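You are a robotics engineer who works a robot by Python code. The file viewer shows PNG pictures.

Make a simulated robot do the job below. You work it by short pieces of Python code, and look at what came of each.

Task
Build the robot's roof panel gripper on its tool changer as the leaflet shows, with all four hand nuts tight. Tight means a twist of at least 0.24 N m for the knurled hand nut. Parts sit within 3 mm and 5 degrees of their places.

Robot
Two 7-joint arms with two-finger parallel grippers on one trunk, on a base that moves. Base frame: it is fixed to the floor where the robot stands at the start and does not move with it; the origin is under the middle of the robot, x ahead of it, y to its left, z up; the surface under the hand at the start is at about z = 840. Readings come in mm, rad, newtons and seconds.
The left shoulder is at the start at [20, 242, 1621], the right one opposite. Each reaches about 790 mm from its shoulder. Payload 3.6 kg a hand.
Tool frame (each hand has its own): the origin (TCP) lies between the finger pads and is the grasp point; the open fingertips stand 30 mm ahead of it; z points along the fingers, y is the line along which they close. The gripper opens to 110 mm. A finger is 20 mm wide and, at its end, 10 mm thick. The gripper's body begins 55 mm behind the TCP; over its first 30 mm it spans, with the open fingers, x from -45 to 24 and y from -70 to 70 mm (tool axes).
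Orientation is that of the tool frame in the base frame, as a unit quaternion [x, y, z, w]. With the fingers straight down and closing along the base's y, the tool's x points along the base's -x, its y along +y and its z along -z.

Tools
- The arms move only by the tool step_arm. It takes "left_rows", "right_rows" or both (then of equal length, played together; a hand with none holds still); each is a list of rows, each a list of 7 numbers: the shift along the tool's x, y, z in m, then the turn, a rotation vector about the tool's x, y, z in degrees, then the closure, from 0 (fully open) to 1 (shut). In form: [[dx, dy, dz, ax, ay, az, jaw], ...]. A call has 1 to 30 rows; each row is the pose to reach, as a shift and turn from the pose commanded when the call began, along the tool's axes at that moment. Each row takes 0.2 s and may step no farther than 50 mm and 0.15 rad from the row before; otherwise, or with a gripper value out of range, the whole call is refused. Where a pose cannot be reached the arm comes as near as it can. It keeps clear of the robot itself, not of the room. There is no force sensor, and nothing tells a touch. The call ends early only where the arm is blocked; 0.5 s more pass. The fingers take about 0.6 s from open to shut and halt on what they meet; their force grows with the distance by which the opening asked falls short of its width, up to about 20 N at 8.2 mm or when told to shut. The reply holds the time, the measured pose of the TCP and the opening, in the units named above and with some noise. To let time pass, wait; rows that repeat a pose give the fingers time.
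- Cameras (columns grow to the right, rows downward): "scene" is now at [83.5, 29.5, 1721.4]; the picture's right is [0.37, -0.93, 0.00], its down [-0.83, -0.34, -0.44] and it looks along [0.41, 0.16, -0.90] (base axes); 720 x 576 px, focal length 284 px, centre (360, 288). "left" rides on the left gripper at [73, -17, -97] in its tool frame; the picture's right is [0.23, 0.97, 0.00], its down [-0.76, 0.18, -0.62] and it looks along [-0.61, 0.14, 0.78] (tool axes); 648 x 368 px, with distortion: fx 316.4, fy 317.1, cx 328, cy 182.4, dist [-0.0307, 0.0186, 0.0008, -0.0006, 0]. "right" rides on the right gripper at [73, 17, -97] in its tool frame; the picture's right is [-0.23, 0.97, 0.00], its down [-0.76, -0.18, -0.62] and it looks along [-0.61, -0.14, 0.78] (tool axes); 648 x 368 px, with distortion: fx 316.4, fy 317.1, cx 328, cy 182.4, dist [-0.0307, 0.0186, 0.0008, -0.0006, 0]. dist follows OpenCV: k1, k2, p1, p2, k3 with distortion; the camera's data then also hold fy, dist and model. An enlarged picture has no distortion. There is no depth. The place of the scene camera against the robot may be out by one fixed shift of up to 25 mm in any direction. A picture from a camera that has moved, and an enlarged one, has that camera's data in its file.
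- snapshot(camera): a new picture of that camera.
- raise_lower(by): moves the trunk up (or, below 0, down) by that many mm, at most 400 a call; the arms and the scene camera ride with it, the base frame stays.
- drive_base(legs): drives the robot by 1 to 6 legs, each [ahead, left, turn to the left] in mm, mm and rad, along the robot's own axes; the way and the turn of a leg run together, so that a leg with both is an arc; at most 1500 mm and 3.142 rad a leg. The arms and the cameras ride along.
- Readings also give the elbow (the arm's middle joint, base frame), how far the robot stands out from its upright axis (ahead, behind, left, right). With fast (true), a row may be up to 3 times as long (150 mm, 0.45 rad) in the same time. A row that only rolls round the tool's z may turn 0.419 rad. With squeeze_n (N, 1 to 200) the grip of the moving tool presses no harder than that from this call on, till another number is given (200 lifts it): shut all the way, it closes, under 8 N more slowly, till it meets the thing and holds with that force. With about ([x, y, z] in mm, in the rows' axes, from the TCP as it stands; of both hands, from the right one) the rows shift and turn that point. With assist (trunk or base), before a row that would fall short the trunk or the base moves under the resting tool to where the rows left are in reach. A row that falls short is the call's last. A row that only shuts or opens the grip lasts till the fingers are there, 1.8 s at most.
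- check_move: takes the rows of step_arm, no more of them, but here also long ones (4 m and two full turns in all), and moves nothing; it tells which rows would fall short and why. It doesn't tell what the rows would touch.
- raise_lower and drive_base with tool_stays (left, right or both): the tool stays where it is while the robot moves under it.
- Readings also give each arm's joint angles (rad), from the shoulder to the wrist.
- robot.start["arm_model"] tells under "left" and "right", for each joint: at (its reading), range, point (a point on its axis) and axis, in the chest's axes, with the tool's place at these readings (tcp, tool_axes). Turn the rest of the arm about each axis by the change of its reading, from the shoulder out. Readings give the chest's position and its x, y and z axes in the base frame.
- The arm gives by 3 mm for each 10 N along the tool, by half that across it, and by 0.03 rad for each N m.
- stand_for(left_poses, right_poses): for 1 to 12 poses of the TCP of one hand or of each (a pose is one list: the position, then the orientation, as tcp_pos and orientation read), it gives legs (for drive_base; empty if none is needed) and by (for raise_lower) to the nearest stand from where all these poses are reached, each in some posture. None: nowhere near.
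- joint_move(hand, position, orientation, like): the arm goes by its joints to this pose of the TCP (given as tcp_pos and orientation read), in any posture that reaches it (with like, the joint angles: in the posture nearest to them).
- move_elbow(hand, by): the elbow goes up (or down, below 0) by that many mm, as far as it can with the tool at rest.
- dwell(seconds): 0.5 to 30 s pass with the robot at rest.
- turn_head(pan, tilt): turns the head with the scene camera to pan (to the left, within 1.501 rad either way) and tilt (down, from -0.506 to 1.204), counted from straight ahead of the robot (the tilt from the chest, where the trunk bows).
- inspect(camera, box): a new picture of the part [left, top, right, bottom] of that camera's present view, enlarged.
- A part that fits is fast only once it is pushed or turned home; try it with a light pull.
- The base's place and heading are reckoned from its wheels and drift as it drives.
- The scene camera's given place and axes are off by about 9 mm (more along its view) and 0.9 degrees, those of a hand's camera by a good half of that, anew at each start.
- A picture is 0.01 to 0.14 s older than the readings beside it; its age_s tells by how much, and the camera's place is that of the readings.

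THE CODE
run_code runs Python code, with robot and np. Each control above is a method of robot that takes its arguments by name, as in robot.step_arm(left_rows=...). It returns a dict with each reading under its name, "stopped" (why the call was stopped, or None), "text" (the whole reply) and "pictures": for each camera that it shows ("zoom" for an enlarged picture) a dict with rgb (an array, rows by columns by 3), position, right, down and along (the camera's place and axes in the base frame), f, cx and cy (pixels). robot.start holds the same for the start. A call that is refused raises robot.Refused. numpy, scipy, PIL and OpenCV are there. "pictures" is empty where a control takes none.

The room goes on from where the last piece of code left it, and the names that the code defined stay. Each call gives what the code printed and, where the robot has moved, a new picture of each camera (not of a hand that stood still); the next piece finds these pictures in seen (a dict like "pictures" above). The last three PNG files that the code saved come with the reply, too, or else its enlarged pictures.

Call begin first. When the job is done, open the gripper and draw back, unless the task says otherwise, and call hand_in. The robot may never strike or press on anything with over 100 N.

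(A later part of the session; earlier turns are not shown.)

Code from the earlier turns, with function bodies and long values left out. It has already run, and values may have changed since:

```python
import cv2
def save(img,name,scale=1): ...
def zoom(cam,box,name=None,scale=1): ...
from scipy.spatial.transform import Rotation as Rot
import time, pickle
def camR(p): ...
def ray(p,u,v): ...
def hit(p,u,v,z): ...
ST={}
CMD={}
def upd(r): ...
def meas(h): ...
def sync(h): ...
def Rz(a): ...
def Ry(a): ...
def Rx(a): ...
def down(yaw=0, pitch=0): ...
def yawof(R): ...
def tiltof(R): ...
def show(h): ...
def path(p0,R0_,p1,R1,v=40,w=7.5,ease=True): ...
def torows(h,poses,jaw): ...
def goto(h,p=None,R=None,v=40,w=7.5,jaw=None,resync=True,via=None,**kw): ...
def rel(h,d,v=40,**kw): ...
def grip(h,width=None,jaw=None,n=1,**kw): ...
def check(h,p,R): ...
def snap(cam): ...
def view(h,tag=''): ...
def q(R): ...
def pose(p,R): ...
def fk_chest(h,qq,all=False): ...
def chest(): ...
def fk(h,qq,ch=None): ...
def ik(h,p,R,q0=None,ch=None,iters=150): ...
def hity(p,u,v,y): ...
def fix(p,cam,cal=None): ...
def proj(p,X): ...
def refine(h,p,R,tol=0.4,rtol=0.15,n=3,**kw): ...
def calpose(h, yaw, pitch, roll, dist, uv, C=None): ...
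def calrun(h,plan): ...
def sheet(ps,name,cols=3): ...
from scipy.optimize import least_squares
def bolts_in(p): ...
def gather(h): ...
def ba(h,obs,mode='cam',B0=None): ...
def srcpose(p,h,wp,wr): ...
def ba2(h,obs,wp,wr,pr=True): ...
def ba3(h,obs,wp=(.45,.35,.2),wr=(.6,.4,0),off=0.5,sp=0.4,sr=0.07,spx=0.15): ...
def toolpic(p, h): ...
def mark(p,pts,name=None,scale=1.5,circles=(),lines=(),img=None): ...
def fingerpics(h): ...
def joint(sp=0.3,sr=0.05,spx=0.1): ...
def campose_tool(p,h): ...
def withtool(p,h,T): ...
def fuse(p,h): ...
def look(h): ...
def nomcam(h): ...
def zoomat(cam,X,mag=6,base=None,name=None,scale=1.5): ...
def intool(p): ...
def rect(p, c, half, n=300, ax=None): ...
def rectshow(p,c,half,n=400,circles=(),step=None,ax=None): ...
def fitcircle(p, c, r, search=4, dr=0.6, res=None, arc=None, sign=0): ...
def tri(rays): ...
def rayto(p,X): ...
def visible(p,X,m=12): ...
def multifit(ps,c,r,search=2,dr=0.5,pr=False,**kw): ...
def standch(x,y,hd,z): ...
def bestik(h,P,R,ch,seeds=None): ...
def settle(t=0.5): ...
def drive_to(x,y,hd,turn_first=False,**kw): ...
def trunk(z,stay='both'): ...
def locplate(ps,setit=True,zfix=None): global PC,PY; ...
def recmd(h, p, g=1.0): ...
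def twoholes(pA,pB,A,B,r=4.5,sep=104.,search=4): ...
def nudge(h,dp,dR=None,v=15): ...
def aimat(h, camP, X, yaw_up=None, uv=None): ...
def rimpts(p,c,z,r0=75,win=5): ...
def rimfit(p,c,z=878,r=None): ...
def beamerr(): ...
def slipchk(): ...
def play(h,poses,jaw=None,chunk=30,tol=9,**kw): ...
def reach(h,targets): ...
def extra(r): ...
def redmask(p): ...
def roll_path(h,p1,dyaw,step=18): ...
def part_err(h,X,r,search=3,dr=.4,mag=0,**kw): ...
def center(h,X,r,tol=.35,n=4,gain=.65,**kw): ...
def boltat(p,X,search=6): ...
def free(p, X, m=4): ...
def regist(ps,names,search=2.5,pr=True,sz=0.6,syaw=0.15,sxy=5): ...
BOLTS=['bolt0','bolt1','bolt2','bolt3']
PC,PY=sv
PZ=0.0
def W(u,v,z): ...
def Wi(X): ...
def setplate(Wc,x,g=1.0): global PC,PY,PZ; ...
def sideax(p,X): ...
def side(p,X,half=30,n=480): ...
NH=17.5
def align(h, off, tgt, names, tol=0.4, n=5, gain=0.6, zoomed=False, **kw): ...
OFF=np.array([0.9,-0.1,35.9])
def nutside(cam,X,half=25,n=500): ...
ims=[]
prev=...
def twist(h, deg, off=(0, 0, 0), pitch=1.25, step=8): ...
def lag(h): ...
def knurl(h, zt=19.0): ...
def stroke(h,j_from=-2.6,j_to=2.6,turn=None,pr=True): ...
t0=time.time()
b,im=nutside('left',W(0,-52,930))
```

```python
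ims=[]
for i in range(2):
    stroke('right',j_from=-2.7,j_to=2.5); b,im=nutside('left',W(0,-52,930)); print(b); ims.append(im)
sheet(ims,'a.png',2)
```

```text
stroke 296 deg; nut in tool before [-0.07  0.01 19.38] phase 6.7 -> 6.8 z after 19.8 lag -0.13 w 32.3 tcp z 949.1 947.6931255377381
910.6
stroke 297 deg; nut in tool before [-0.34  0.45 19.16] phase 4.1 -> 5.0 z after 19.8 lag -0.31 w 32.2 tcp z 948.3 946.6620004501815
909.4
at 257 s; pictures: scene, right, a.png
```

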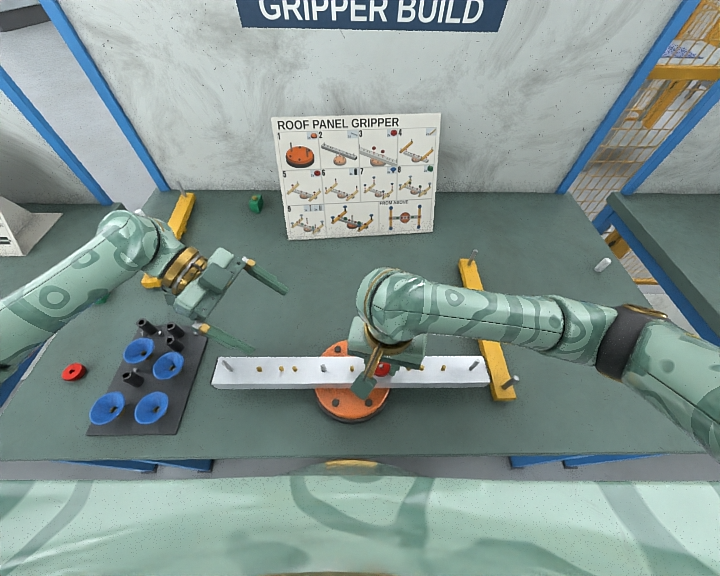

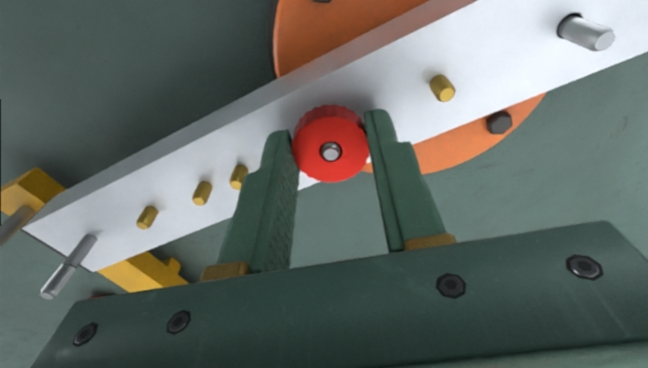

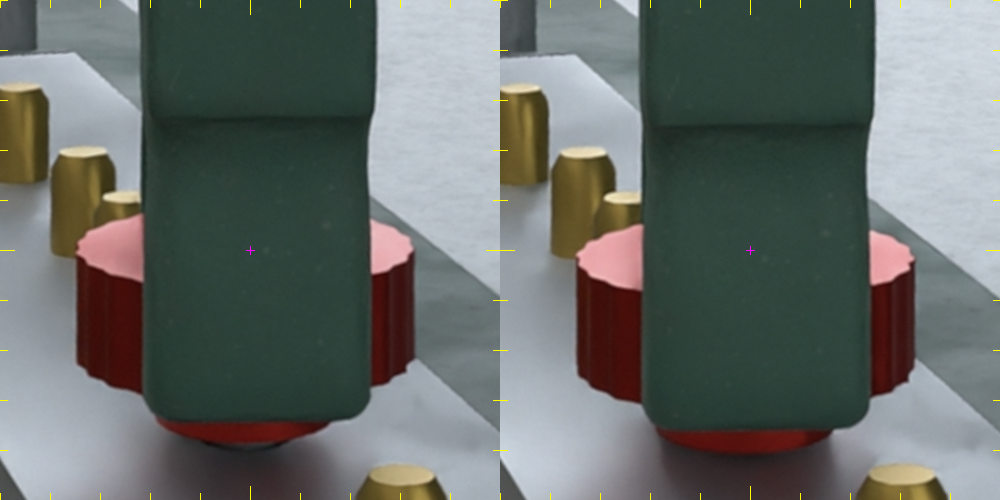

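```python
def regrip(h,j_from=-2.7,zt=19.0):
    grip(h,46)
    back=np.degrees(ST[h+'_joint angles'][6]-j_from)
    if abs(back)>2: play(h,roll_path(h,CMD[h][0],back,22))
    settle()
    for i in range(3):
        c,k,ph,amp,g=knurl(h); c2=hit(intool(g),*proj(intool(g),c),k); d=CMD[h][1]@np.array([c2[0],c2[1],k-zt])
        if (np.hypot(*c2[:2])<.65 and abs(k-zt)<1.0) or i==2: break
        nudge(h,.7*d); settle()
    grip(h,jaw=1.0); c,k,ph,amp,g=knurl(h); print('regrip',c2,'phase %.1f lag %.2f w %.1f'%(ph,lag(h),ST[h+'_gripper_width']))
    return c2,ph
def dph(a,b): return (a-b+7.5)%15-7.5
def creep(h,c2,ph,steps):
    l0=lag(h)
    for a in steps:
        if ST[h+'_joint angles'][6]+np.radians(a)>2.85: return 'range',ph
        twist(h,a,c2); settle(); c,k,p2,_,_=knurl(h)
        print('turn',a,'J7 %.3f'%ST[h+'_joint angles'][6],'lag %.2f'%lag(h),'phase %.1f (%.1f)'%(p2,dph(p2,ph)),'w',ST[h+'_gripper_width'],c)
        d=dph(p2,ph); ph=p2
        if abs(d)>1.5 or lag(h)>0.75: return 'hold',ph
    return 'done',ph
c2,ph=regrip('right')
res,ph=creep('right',c2,ph,[110,37,37,37,37,37]); print(res)
b,im=nutside('left',W(0,-52,930)); print(b); sheet([im],'a.png',1)
```

```text
regrip [-0.09 -0.37 19.16] phase 3.1 lag 0.12 w 32.4
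turn 110 J7 -0.773 lag 0.01 phase 3.1 (0.1) w 32.6 [ 0.36 -0.06 19.  ]
turn 37 J7 -0.133 lag 0.08 phase 3.7 (0.6) w 32.6 [ 0.36 -0.09 19.  ]
turn 37 J7 0.503 lag 0.02 phase 3.9 (0.2) w 32.6 [ 0.33 -0.06 19.  ]
turn 37 J7 1.150 lag -0.08 phase 4.5 (0.6) w 32.2 [ 0.21 -0.03 19.  ]
turn 37 J7 1.798 lag -0.15 phase 4.7 (0.2) w 32.2 [ 0.21 -0.06 19.  ]
turn 37 J7 2.447 lag -0.03 phase 4.7 (-0.0) w 32.2 [ 0.17 -0.03 19.  ]
done
906.7
at 276 s; pictures: scene, a.png
```

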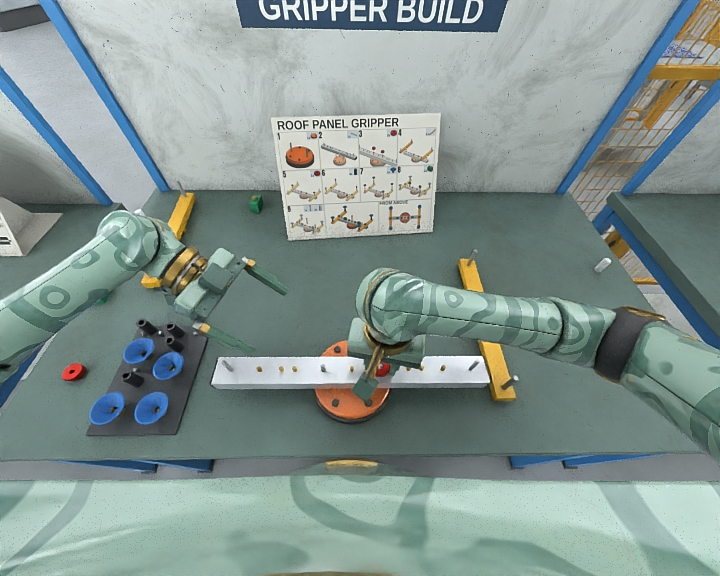

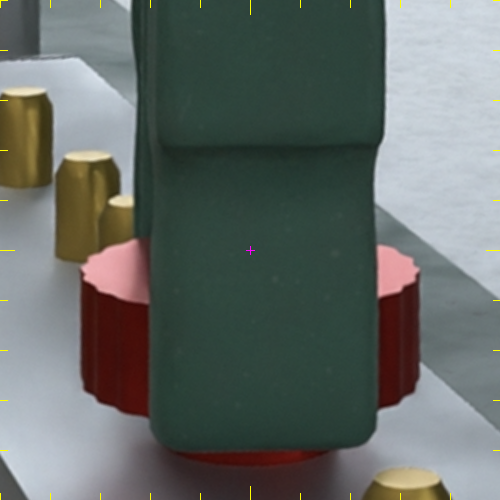

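```python
c2,ph=regrip('right')
res,ph=creep('right',c2,ph,[22]*8); print(res)
```

```text
regrip [ 0.27  0.53 18.31] phase 15.0 lag -0.18 w 33.1
turn 22 J7 -2.318 lag 0.07 phase 4.9 (4.9) w 32.9 [ 0.21 -0.06 19.  ]
hold
at 282 s; pictures: scene, right, 429_zoom.png, 431_zoom.png, 434_zoom.png
```

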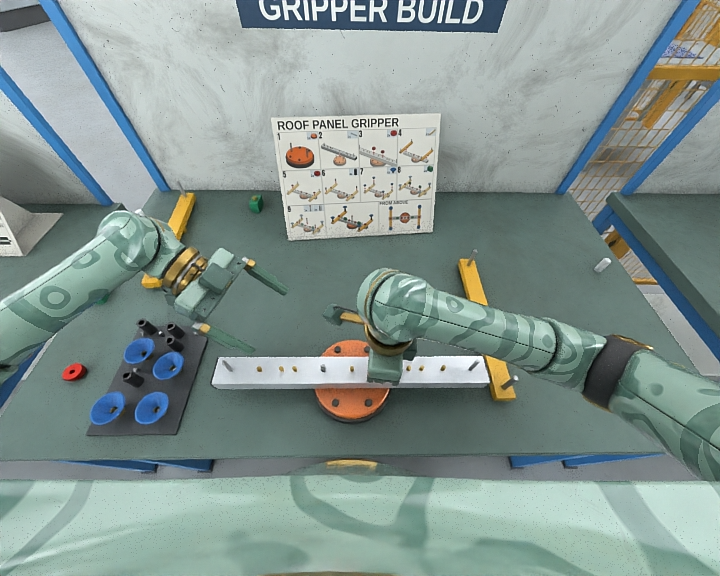

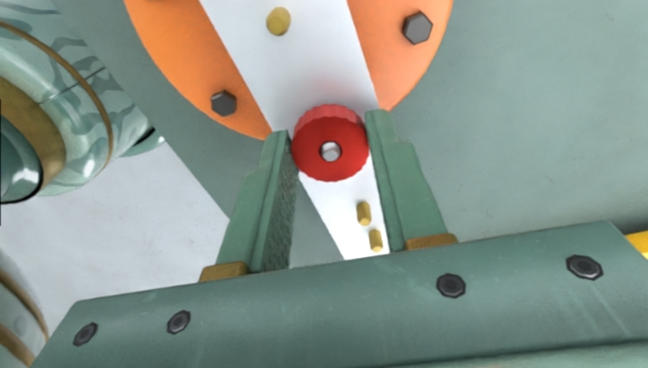

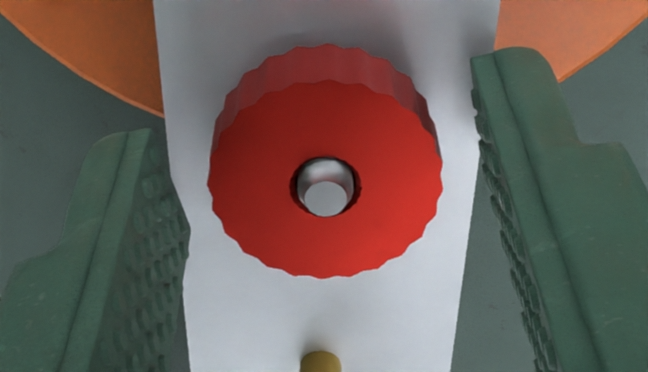

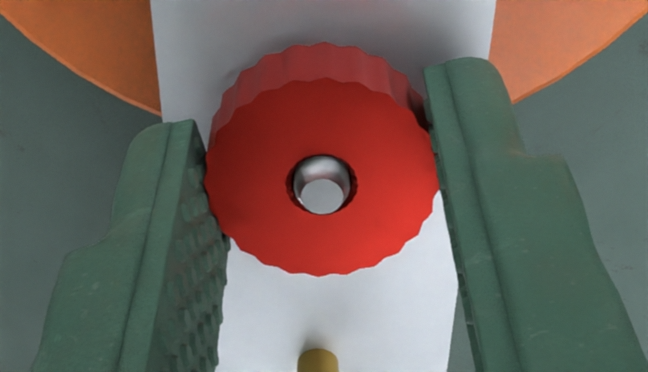

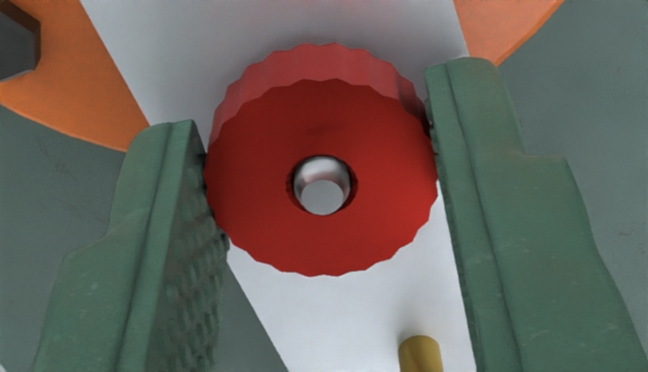

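```python
def probe(h,c2,ph,steps):
    for a in steps:
        twist(h,a,c2,pitch=0); settle(); c,k,p2,_,g=knurl(h)
        lg=np.degrees(Rot.from_matrix(g['T'][1].T@CMD[h][1]).as_rotvec()[2])
        print('turn',a,'J7 %.3f'%ST[h+'_joint angles'][6],'lag %.2f %.2f'%(lag(h),lg),'phase %.1f (%.1f)'%(p2,dph(p2,ph)),'w',ST[h+'_gripper_width']); ph=p2
    return ph
ph=probe('right',c2,ph,[5]*5)
save(np.zeros((8,8,3),np.uint8),'a.png')
```

```text
turn 5 J7 -2.225 lag 0.04 0.01 phase 14.6 (-5.3) w 32.8
turn 5 J7 -2.143 lag 0.01 0.01 phase 10.1 (-4.5) w 32.6
turn 5 J7 -2.058 lag -0.06 0.00 phase 7.7 (-2.4) w 32.5
turn 5 J7 -1.972 lag 0.02 0.01 phase 6.9 (-0.7) w 32.5
turn 5 J7 -1.890 lag 0.22 0.23 phase 6.2 (-0.8) w 32.6
at 288 s; pictures: scene, right, a.png
```

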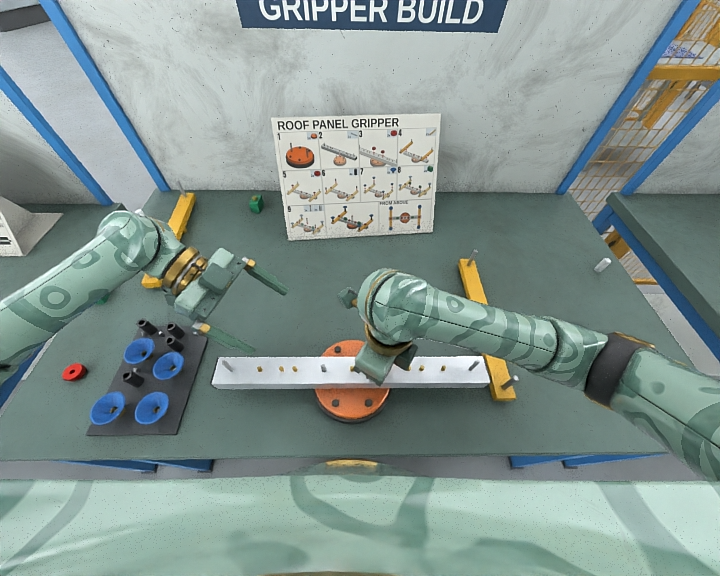

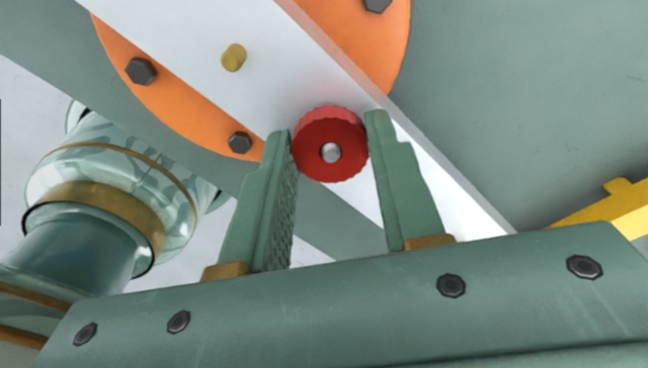

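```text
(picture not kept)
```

```python
def quiet(): save(np.zeros((8,8,3),np.uint8),'a.png')
ph=probe('right',c2,ph,[5]*10); quiet()
```

```text
turn 5 J7 -1.803 lag 0.44 0.39 phase 5.8 (-0.4) w 32.6
turn 5 J7 -1.712 lag 0.11 0.13 phase 5.4 (-0.4) w 32.6
turn 5 J7 -1.630 lag 0.50 0.53 phase 5.2 (-0.2) w 32.6
turn 5 J7 -1.539 lag 0.16 0.28 phase 4.4 (-0.8) w 32.4
turn 5 J7 -1.450 lag 0.26 0.31 phase 14.7 (-4.6) w 32.7
turn 5 J7 -1.356 lag -0.03 0.02 phase 9.9 (-4.8) w 33.1
turn 5 J7 -1.269 lag 0.08 0.08 phase 5.4 (-4.5) w 33.2
turn 5 J7 -1.185 lag 0.13 0.14 phase 0.4 (-5.0) w 32.8
turn 5 J7 -1.098 lag 0.01 0.06 phase 9.6 (-5.8) w 32.4
turn 5 J7 -1.014 lag 0.26 0.29 phase 6.7 (-2.9) w 32.2
at 298 s; pictures: scene, right, a.png
```

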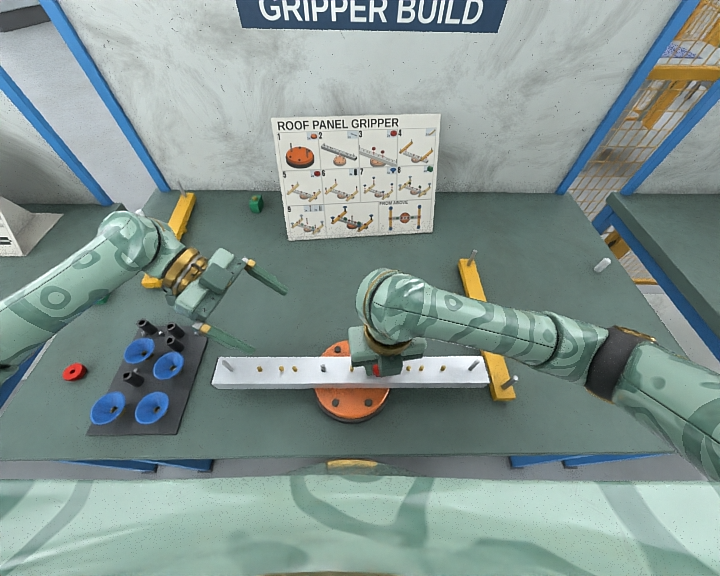

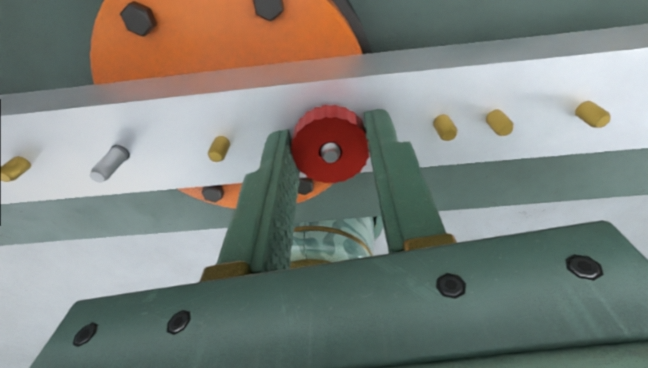

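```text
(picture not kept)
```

```python
def probe(h,c2,ph,steps,pr=True):
    adv=[]; lags=[]
    for a in steps:
        j0=ST[h+'_joint angles'][6]
        twist(h,a,c2,pitch=0); l1=lag(h); c,k,p2,_,g=knurl(h)
        d=(p2-ph+a+5)%15-5; adv.append(d); lags.append(l1); ph=p2
    if pr: print('advance',np.round(adv,1),'sum %.1f'%sum(adv),'\n lag',np.round(lags,2),'phase %.1f'%ph,'J7',ST[h+'_joint angles'][6])
    return ph,sum(adv)
ph,adv=probe('right',c2,ph,[5]*12); quiet()
```

```text
advance [-0.5  1.2 -0.3 -0.1 -0.2  1.1 -0.   0.7 -0.1  0.2  0.2 -0.3] sum 1.8 
 lag [0.77 0.61 0.33 0.18 0.11 0.49 0.27 0.6  0.15 0.26 0.4  0.31] phase 8.6 J7 0.033
at 306 s; pictures: scene, right, a.png
```

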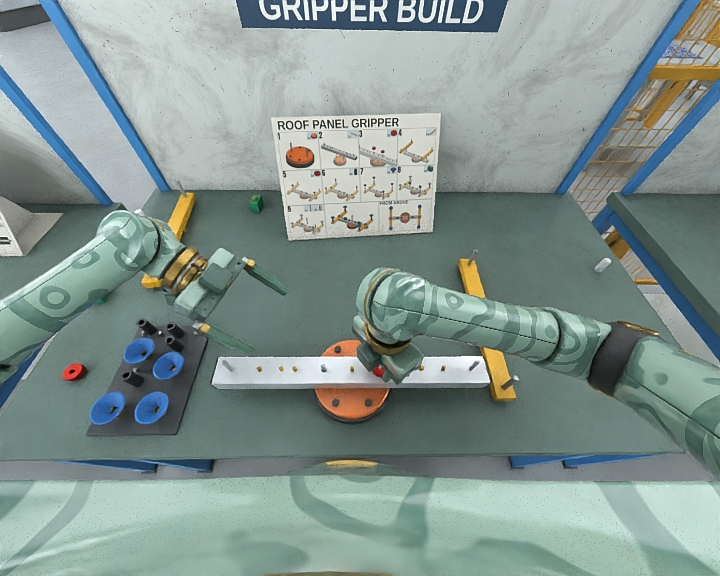

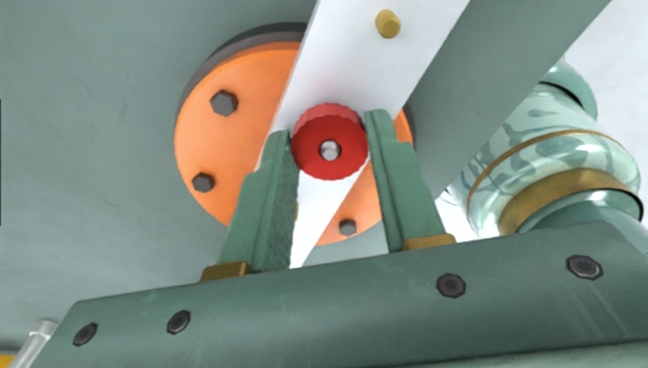

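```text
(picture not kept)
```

```python
def fingerz(cam,X):
    z=zoomat(cam,X,6); return side(z,X,25,400)
c,k,p2,_,g=knurl('right'); print('start',c,k,g['T'][0][2],CMD['right'][0][2])
for dz in(2,2,2,2):
    rel('right',[0,0,dz],v=2); z1=meas('right')[0][2]; c,k,p2,_,g=knurl('right'); print('nut x at z=19: %.2f'%c[0],'k %.1f'%k,'tcp %.1f %.1f'%(z1,g['T'][0][2]),'cmd %.1f'%CMD['right'][0][2])
    if k>22: break
quiet()
```

```text
start [ 0.83 -0.06 19.  ] 20.248279062280304 946.5606304165287 945.5613060057373
nut x at z=19: 0.83 k 20.2 tcp 945.8 946.6 cmd 947.6
nut x at z=19: 0.83 k 20.2 tcp 945.8 946.6 cmd 949.6
nut x at z=19: 0.86 k 20.2 tcp 945.9 946.4 cmd 951.6
nut x at z=19: 3.06 k 24.1 tcp 951.1 950.6 cmd 953.6
at 308 s; pictures: scene, right, a.png
```

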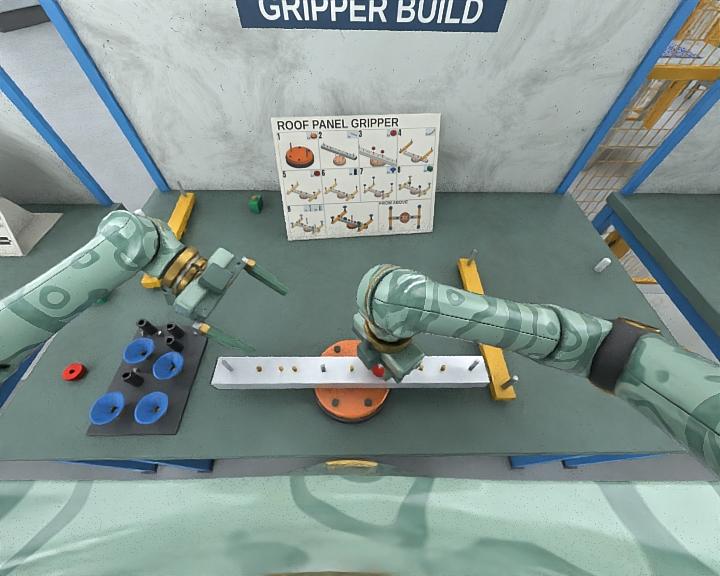

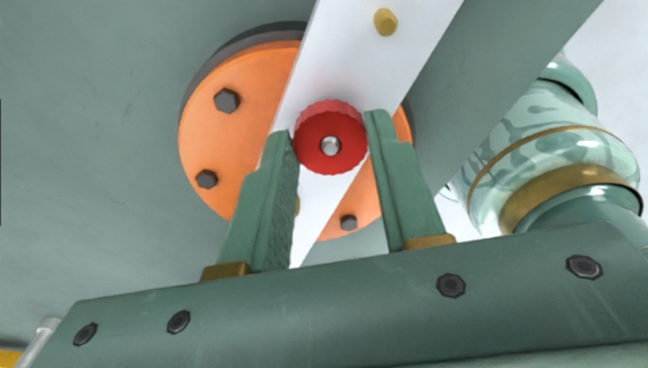

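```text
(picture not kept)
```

```python
grip('right',50); rel('right',[0,0,55],v=20); settle(); sync('right')
P,R,yp=aimat('left',W(85,385,1015),W(0,52,945),uv=(318,110))
goto('left',P,R,resync=False)
def roll_to(h,yaw,j_lim=2.8):
    # roll to the given yaw by the way that keeps the last joint in range
    d=(yaw-yawof(CMD[h][1])+180)%360-180; j=ST[h+'_joint angles'][6]; sg=-1 if h=='right' else 1
    opts=[x for x in(d,d-360,d+360) if abs(j+sg*np.radians(x))<j_lim]; d=min(opts,key=abs)
    if abs(d)>.05: play(h,roll_path(h,CMD[h][0],d,20))
roll_to('right',30); show('right')
N2=np.array([534,-166,840+NH+PZ])
goto('right',[N2[0]-8,N2[1]-5,950],down(10),resync=False,via=[([480,0,1010],down(20)),([520,-165,1000],down(10))]); settle(); show('right')
e,N2,g=part_err('right',N2,16.7,search=8)
```

```text
right pos [ 377.   169.1 1009.7] yaw 29.91 zax [0.002, 0.007, -1.0] w 49.9 q [1.19, 0.414, -1.524, 2.14, 1.845, -2.049, 1.963] t 313.7 stop None
right pos [ 525.5 -170.4  952. ] yaw 9.98 zax [-0.004, 0.004, -1.0] w 49.9 q [0.904, 1.161, -1.171, 1.695, 1.737, -1.592, 0.913] t 318.2 stop None
part [ 533.6  -163.16  856.43] r 16.97 sc 10.0 tool [ 524.69 -170.52  951.92] err [9.29 7.12] in tool [-10.38   5.41  95.48]
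at 318 s; pictures: scene, right, left
```

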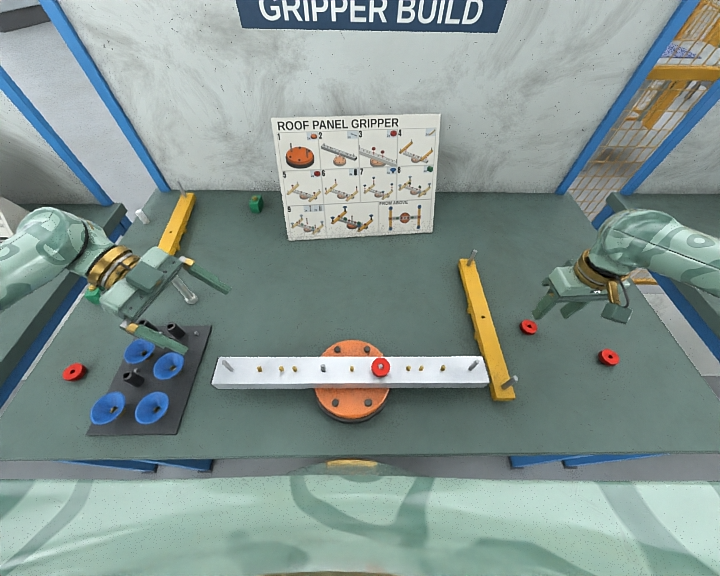

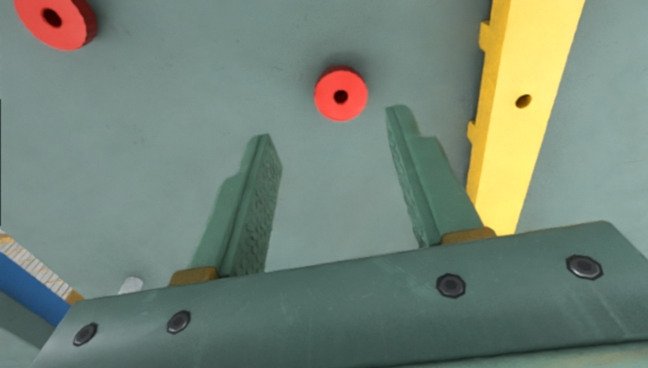

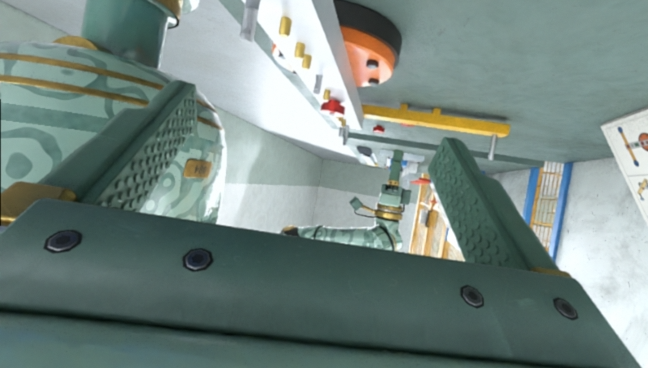

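```python
def nut_in_tool(h,z0=19.):
    c,k,ph,amp,g=knurl(h,z0); return hit(intool(g),*proj(intool(g),c),k),ph,g
def pick_nut(h,X,g):
    recmd(h,g,.7)
    goto(h,[X[0],X[1],X[2]+24],CMD[h][1],resync=False,v=18); grip(h,46); settle()
    c,ph,g=nut_in_tool(h,24.); print('nut in tool',c)
    assert np.hypot(*c[:2])<4 and 20<c[2]<29
    nudge(h,CMD[h][1]@[c[0]*.8,c[1]*.8,c[2]-19.3],v=4); settle()
    for i in range(3):
        c,ph,g=nut_in_tool(h); print('nut in tool',c)
        if (abs(c[0])<.7 and abs(c[1])<1.0) or i==2: break
        nudge(h,CMD[h][1]@[c[0]*.6,c[1]*.6,0]); settle()
    grip(h,jaw=1.0); rel(h,[0,0,30],v=12); settle()
    c,ph,g=nut_in_tool(h); print('held',c,'w',ST[h+'_gripper_width']); return c
c=pick_nut('right',N2,g)
OFF=np.array([c[0],c[1]*.5,c[2]+NH])
goto('right',W(0,52,1008),down(95),resync=False,via=[([530,-160,1000],down(10)),([450,50,1008],down(60))],v=35)
play('right',roll_path('right',CMD['right'][0],185)); settle(); show('right')
g=look('right'); Wc,x=regist(g,BOLTS,sz=1.5)
```

```text
nut in tool [ 0.68 -1.15 21.97]
nut in tool [ 0.14  0.49 20.25]
held [ 0.12 -0.02 20.03] w 32.4
right pos [ 364.8  272.5 1004.6] yaw -80.02 zax [0.003, 0.0, -1.0] w 32.4 q [0.965, 0.04, -1.34, 1.845, 1.881, -2.431, -2.231] t 334.1 stop None
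regist [ 0.69 -0.77 -0.35  0.05] {'bolt0': 0.02, 'bolt3': 0.02}
at 334 s; pictures: scene, right, 530_zoom.png, 533_zoom.png, 537_zoom.png
```

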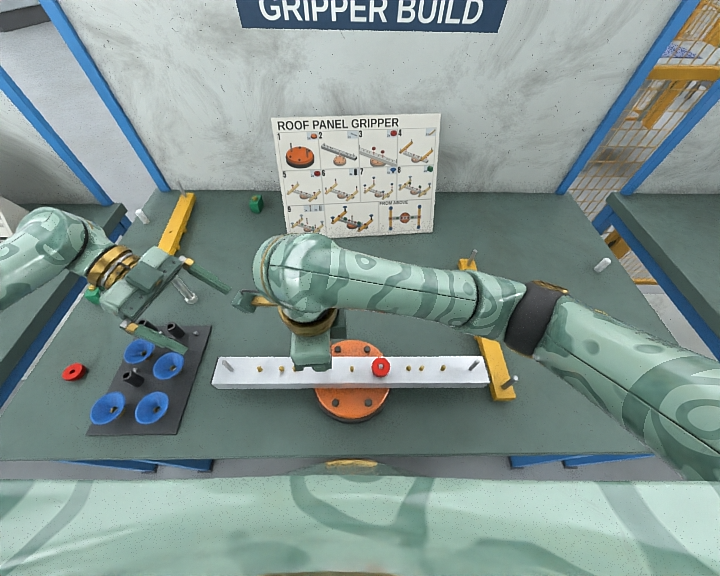

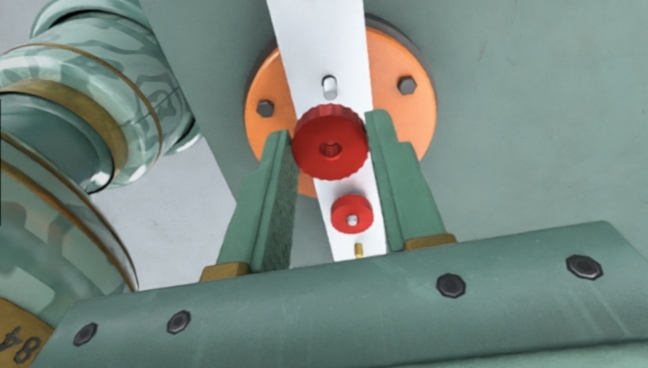

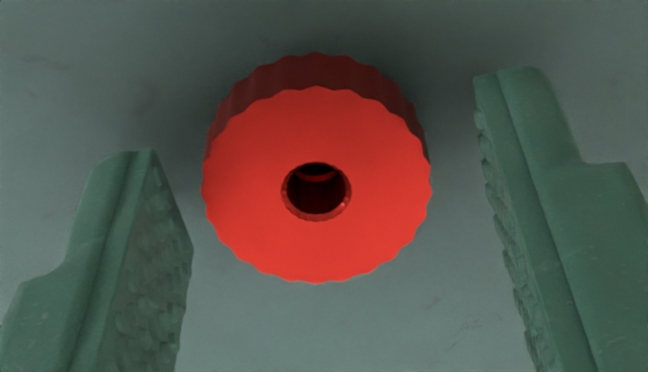

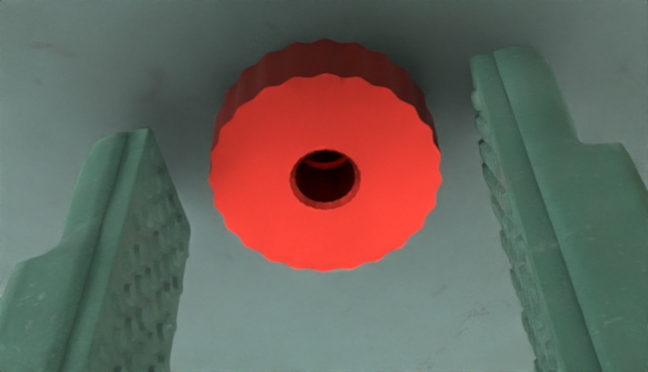

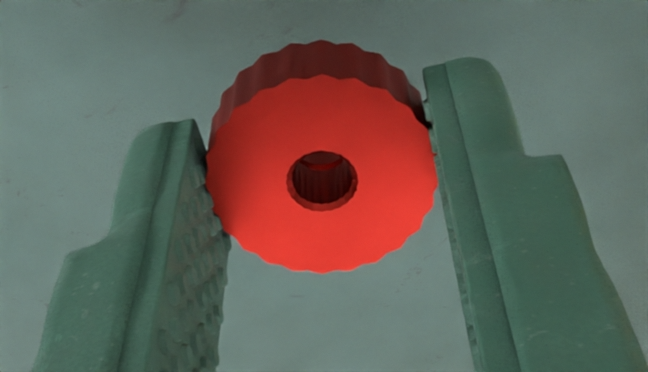

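```python
OFF=np.array([c[0]+.3,-0.05,c[2]-.5+NH])
def approach(h,off,tgt,g,Wc,gap=4,v=10):
    Tp,TR=g['T']; e=Wc(*tgt)+[0,0,gap]-(Tp+TR@off)
    nudge(h,[e[0],e[1],0]); rel(h,[0,0,e[2]],v=v); settle()
approach('right',OFF,(0.1,52,930.75),g,Wc)
e,g,Wc=align('right',OFF,(0.1,52,930.75),['bolt0','bolt3'])
zl=zoomat('left',W(0,52,935),6); sheet([side(zl,W(0,52,935),25,400)],'a.png',1)
```

```text
regist [ 0.33 -0.35  0.01  0.  ] {'bolt0': 0.0}
err uvz [ 0.44 -0.42 -3.26] tilt [ 0.82 -1.23]
regist [ 0.29 -0.32  0.01  0.  ] {'bolt0': 0.0}
err uvz [ 0.4  -0.34 -3.26] tilt [ 0.86 -1.23]
regist [-0.68 -0.71  0.01  0.  ] {'bolt0': 0.0}
err uvz [-0.42  0.29 -3.11] tilt [ 0.21 -1.4 ]
regist [-0.6  -0.73  0.01  0.  ] {'bolt0': 0.0}
err uvz [-0.34  0.26 -3.11] tilt [ 0.19 -1.4 ]
regist [-0.2   0.23 -0.01  0.  ] {'bolt0': 0.0}
err uvz [ 0.19  0.31 -2.38] tilt [ 0.38 -0.67]
at 340 s; pictures: scene, right, a.png
```

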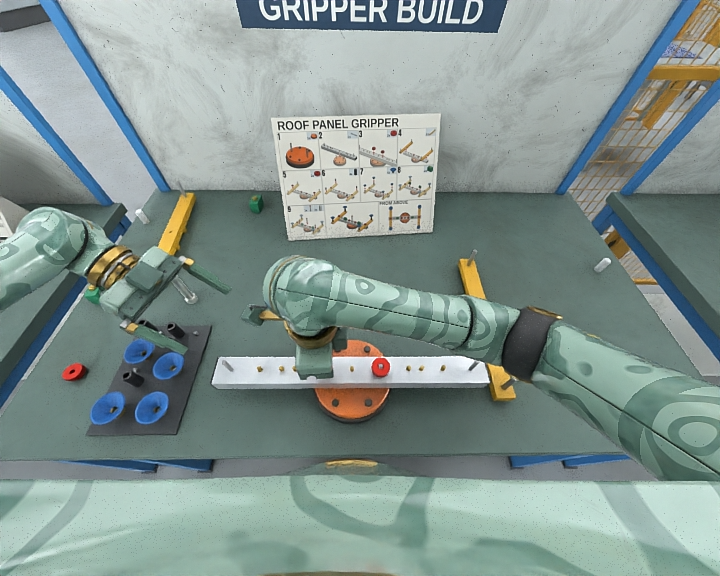

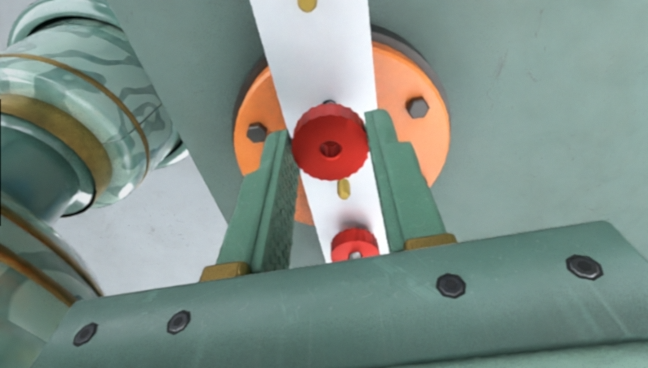

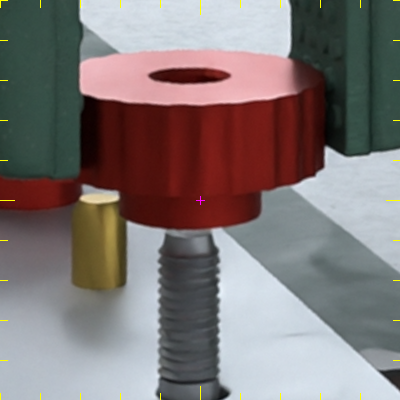

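```python
def sink(h,dz,v=2.0):
    z0=meas(h)[0][2]; rel(h,[0,0,-dz],v=v); settle(); d=z0-meas(h)[0][2]
    print('asked %.1f got %.1f'%(dz,d),'cmd-meas',CMD[h][0]-meas(h)[0]); return d
d=sink('right',9); assert d>6.5
d=sink('right',10.8,1.5)
c,ph,g=nut_in_tool('right'); print(c)
b,im1=nutside('left',W(0,52,930)); print(b)
twist('right',270,OFF); settle(); show('right')
b,im2=nutside('left',W(0,52,930)); print(b); sheet([im1,im2],'a.png',2)
```

```text
asked 9.0 got 7.5 cmd-meas [ 0.09 -0.23  1.66]
asked 10.8 got 9.3 cmd-meas [0.99 1.37 0.16]
[ 0.08 -0.14 20.69]
913.1
right pos [365.9 273.1 951.6] yaw 10.33 zax [-0.002, -0.0, -1.0] w 32.1 q [0.927, 0.063, -1.44, 1.756, 1.649, -2.178, 2.267] t 352.2 stop None
912.3
at 352 s; pictures: scene, right, a.png
```

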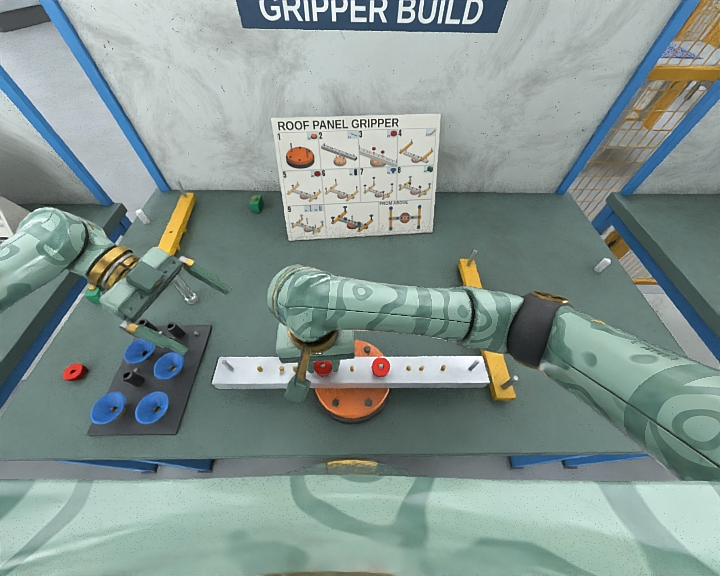

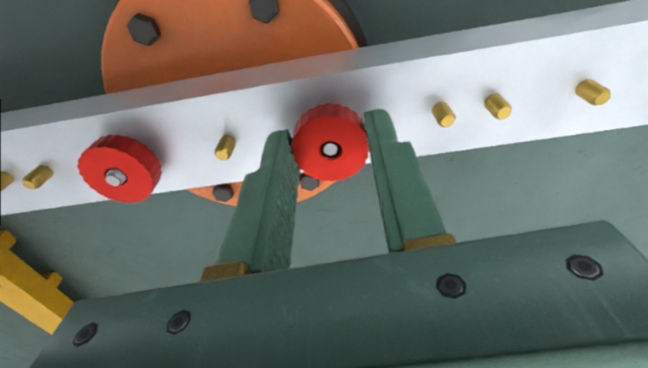

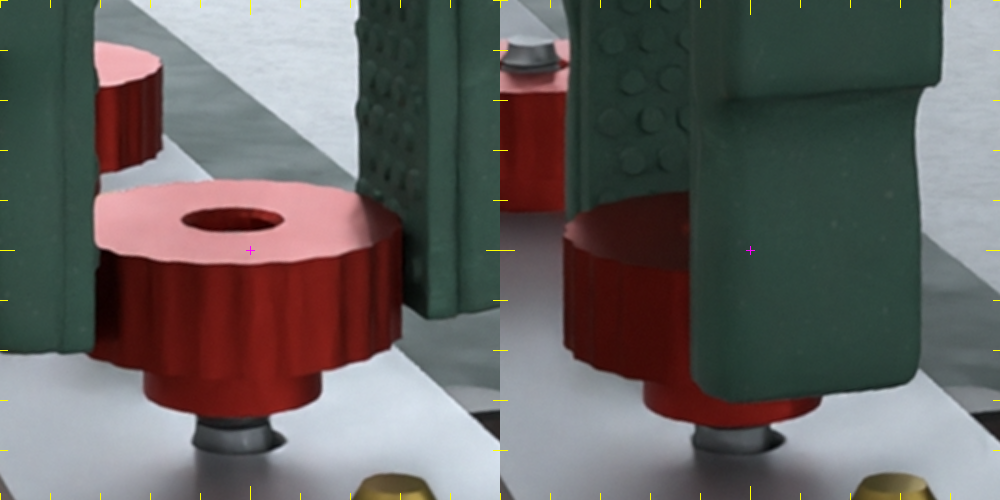

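```python
grip('right',50); rel('right',[0,0,60],v=20)
def beamsurvey(h,poses):
    out=[]
    for P,yw in poses:
        roll_to(h,yw); goto(h,P,down(yw),resync=False); settle(); out.append(look(h))
    return out
BS=beamsurvey('right',[(W(0,0,1030),10),(W(0,-70,1030),96),(W(0,-140,1030),96)])
PEGV=[-168,-128,-104,0,104,128,168]
def beamfeats(p,pr=True):
    Wc,x=regist(p,BOLTS,sz=2,syaw=1,pr=pr); o=Wc(0,0,0); Rr=Rz(-(PY+x[3])); out={}
    for v,z,r in[(v,922,2.8) for v in PEGV]+[(220,950.5,2.9),(-220,950.5,2.9)]:
        X=Wc(0,v,z)
        if free(p,X):
            c,rr,sc=fitcircle(p,X,r,3.5,.3); out[v]=np.round((Rr@(c-o))[:2],2).tolist()+[round(sc,1)]
    if pr: print(out)
    return out
for p in BS: beamfeats(p)
sheet(BS,'a.png',2)
```

```text
regist [-0.75  0.2   1.64 -0.39] {'bolt0': 0.02, 'bolt1': 0.02}
{-168: [2.28, -168.22, 4.1], -128: [2.1, -127.89, 4.3], -104: [1.66, -104.17, 4.4], 0: [0.82, -0.55, 5.4], 104: [-0.5, 104.29, 5.1], 128: [-0.83, 128.24, 4.9], 168: [-1.07, 168.39, 4.3]}
regist [-0.12  0.96 -0.62 -0.06] {'bolt0': 0.12, 'bolt1': 0.16, 'bolt2': 0.07}
{-104: [1.0, -103.99, 5.1], 0: [-0.16, 1.17, 4.0]}
regist [-0.13 -1.18  0.98 -0.13] {'bolt0': 0.02, 'bolt1': 0.02}
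{-168: [1.72, -167.09, 5.6], -128: [1.51, -127.56, 4.8], -104: [0.34, -103.41, 4.7], 0: [0.37, 0.57, 3.4]}
at 360 s; pictures: scene, right, a.png
```

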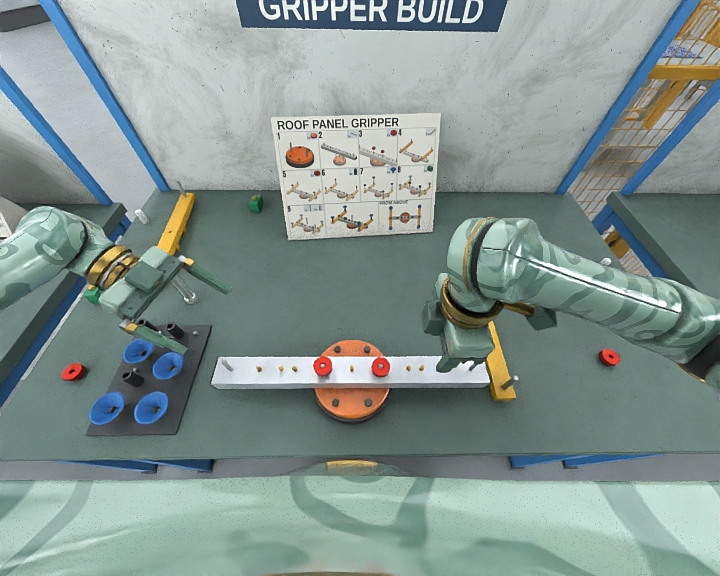

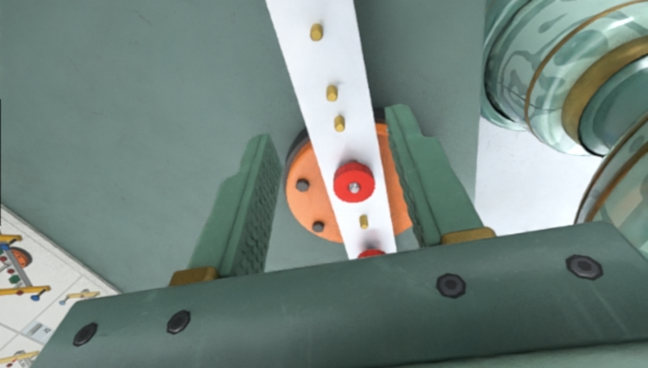

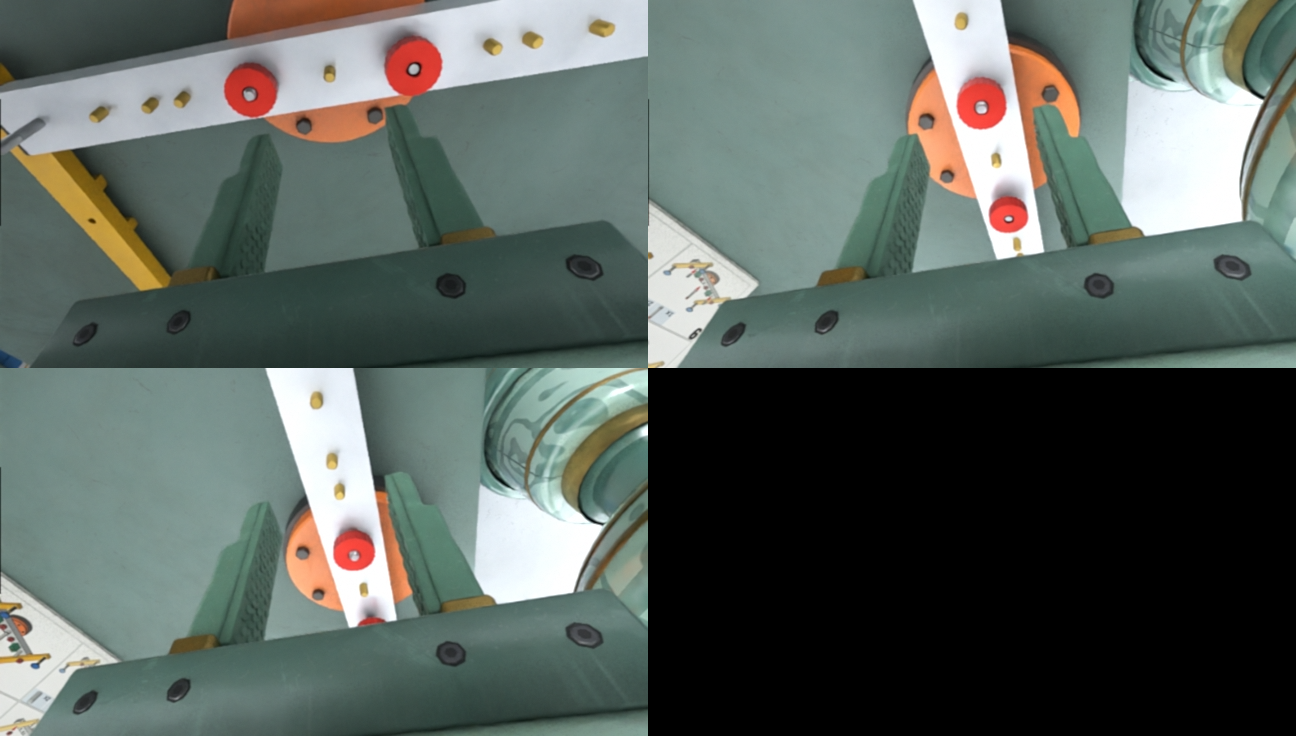

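```python
def beamedges(p,Wc,vr=(-250,250),z=910,hw=25):
    out={1:[],-1:[]}; im=cv2.GaussianBlur(p['rgb'][...,2].astype(np.float32),(0,0),.7)
    for v in np.arange(*vr,3.):
        for sg in(1,-1):
            if not free(p,Wc(sg*hw,v,z),6): continue
            us=sg*(hw+np.arange(-5,5,.1)); uv=proj(p,np.array([Wc(us[0],v,z),Wc(us[-1],v,z)])); uv=np.linspace(uv[0],uv[1],len(us))-.5
            s=cv2.remap(im,uv[None,:,0].astype(np.float32),uv[None,:,1].astype(np.float32),cv2.INTER_LINEAR)[0]
            hi,lo=s[:15].mean(),s[-15:].mean()
            if hi-lo<35 or hi<150: continue
            out[sg].append((v,sg*(hw-5+np.clip((s-lo)/(hi-lo),0,1).sum()*.1)))
    A=np.array([[1,v,sg] for sg in out for v,u in out[sg]]); b=np.array([u for sg in out for v,u in out[sg]])
    s=least_squares(lambda x:A@x-b,[0,0,hw],loss='cauchy',f_scale=.1)
    print('beam: u0 %.2f yaw %.3f deg halfwidth %.2f n %d res %.2f v %d..%d'%(s.x[0],-np.degrees(s.x[1]),s.x[2],len(b),np.median(np.abs(s.fun)),A[:,1].min(),A[:,1].max()))
    return s.x[0],-np.degrees(s.x[1])
def beam_vs_plate(h):
    g=look(h); Wc,x=regist(g,BOLTS,sz=2,syaw=2); return beamedges(g,Wc),Wc,x
grip('right',110)
for v,zz in[(-60,1040),(-40,1060)]:
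    goto('right',W(-14,v,zz),down(PY+90),resync=False); settle(); r_,Wc,x=beam_vs_plate('right')
setplate(Wc,x)
```

```text
regist [-0.88  0.57 -0.31 -0.16] {'bolt0': 0.25, 'bolt1': 0.15, 'bolt2': 0.13, 'bolt3': 0.22}
beam: u0 -0.07 yaw 0.360 deg halfwidth 25.62 n 134 res 0.06 v -109..104
regist [-1.05  0.29 -0.11 -0.14] {'bolt0': 0.28, 'bolt1': 0.25, 'bolt2': 0.04, 'bolt3': 0.13}
beam: u0 -0.02 yaw 0.395 deg halfwidth 25.71 n 148 res 0.09 v -85..146
PC [369.59 222.14   0.  ] PY 6.20 PZ -1.18
at 363 s; pictures: scene, right
```

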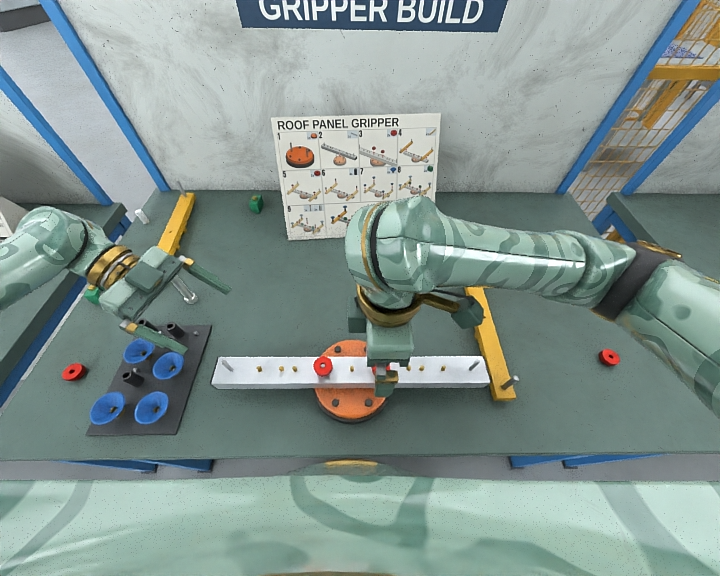

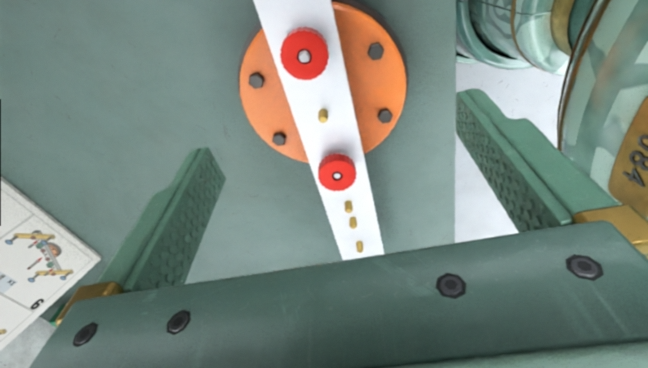

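```python
def onto_nut(h,X,yaw,hover=45):
    # X: top centre of a nut that is on its stud
    grip(h,50); roll_to(h,yaw)
    goto(h,[X[0],X[1],X[2]+19+hover],down(yaw),resync=False); settle()
    e,Xm,g=part_err(h,X,16.7,search=5); recmd(h,g,.7)
    goto(h,[Xm[0],Xm[1],X[2]+20],down(yaw),resync=False,v=12); settle()
onto_nut('right',W(0.1,-52,927.7),30)
c2,ph=regrip('right',j_from=ST['right_joint angles'][6])
def probe(h,c2,ph,steps,pr=True):
    adv=[]; lags=[]
    for a in steps:
        twist(h,a,c2,pitch=0); l1=lag(h); c,k,p2,_,g=knurl(h); sg=np.sign(a)
        d=sg*((sg*(p2-ph+a)+5)%15-5); adv.append(d); lags.append(l1); ph=p2
    if pr: print('advance',np.round(adv,1),'sum %.1f'%sum(adv),'\n lag',np.round(lags,2),'phase %.1f'%ph,'J7',ST[h+'_joint angles'][6])
    return ph,sum(adv)
ph,adv=probe('right',c2,ph,[-5]*9); quiet()
```

```text
part [375.93 169.93 926.52] r 16.70 sc 10.2 tool [374.25 168.87 990.09] err [1.74 1.4 ] in tool [-2.2   0.34 63.56]
regrip [ 0.02  0.48 18.95] phase 10.5 lag 0.02 w 33.0
advance [-1.1 -0.8 -0.6 -3.8 -4.1 -5.2 -5.2 -4.7 -4.9] sum -30.3 
 lag [-0.45 -0.38 -0.44 -0.82 -0.59 -0.57 -0.73 -0.78 -0.53] phase 10.2 J7 1.066
at 377 s; pictures: scene, right, a.png
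```

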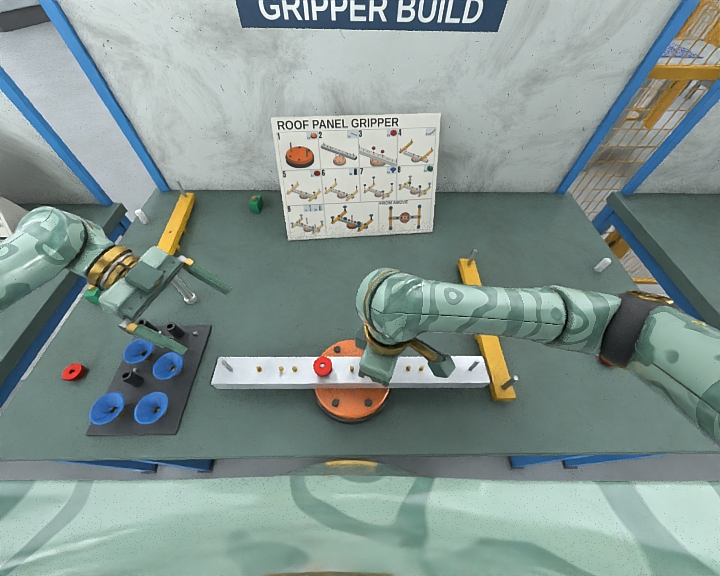

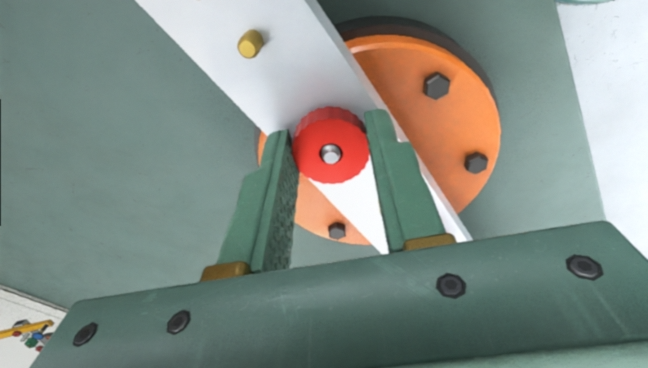

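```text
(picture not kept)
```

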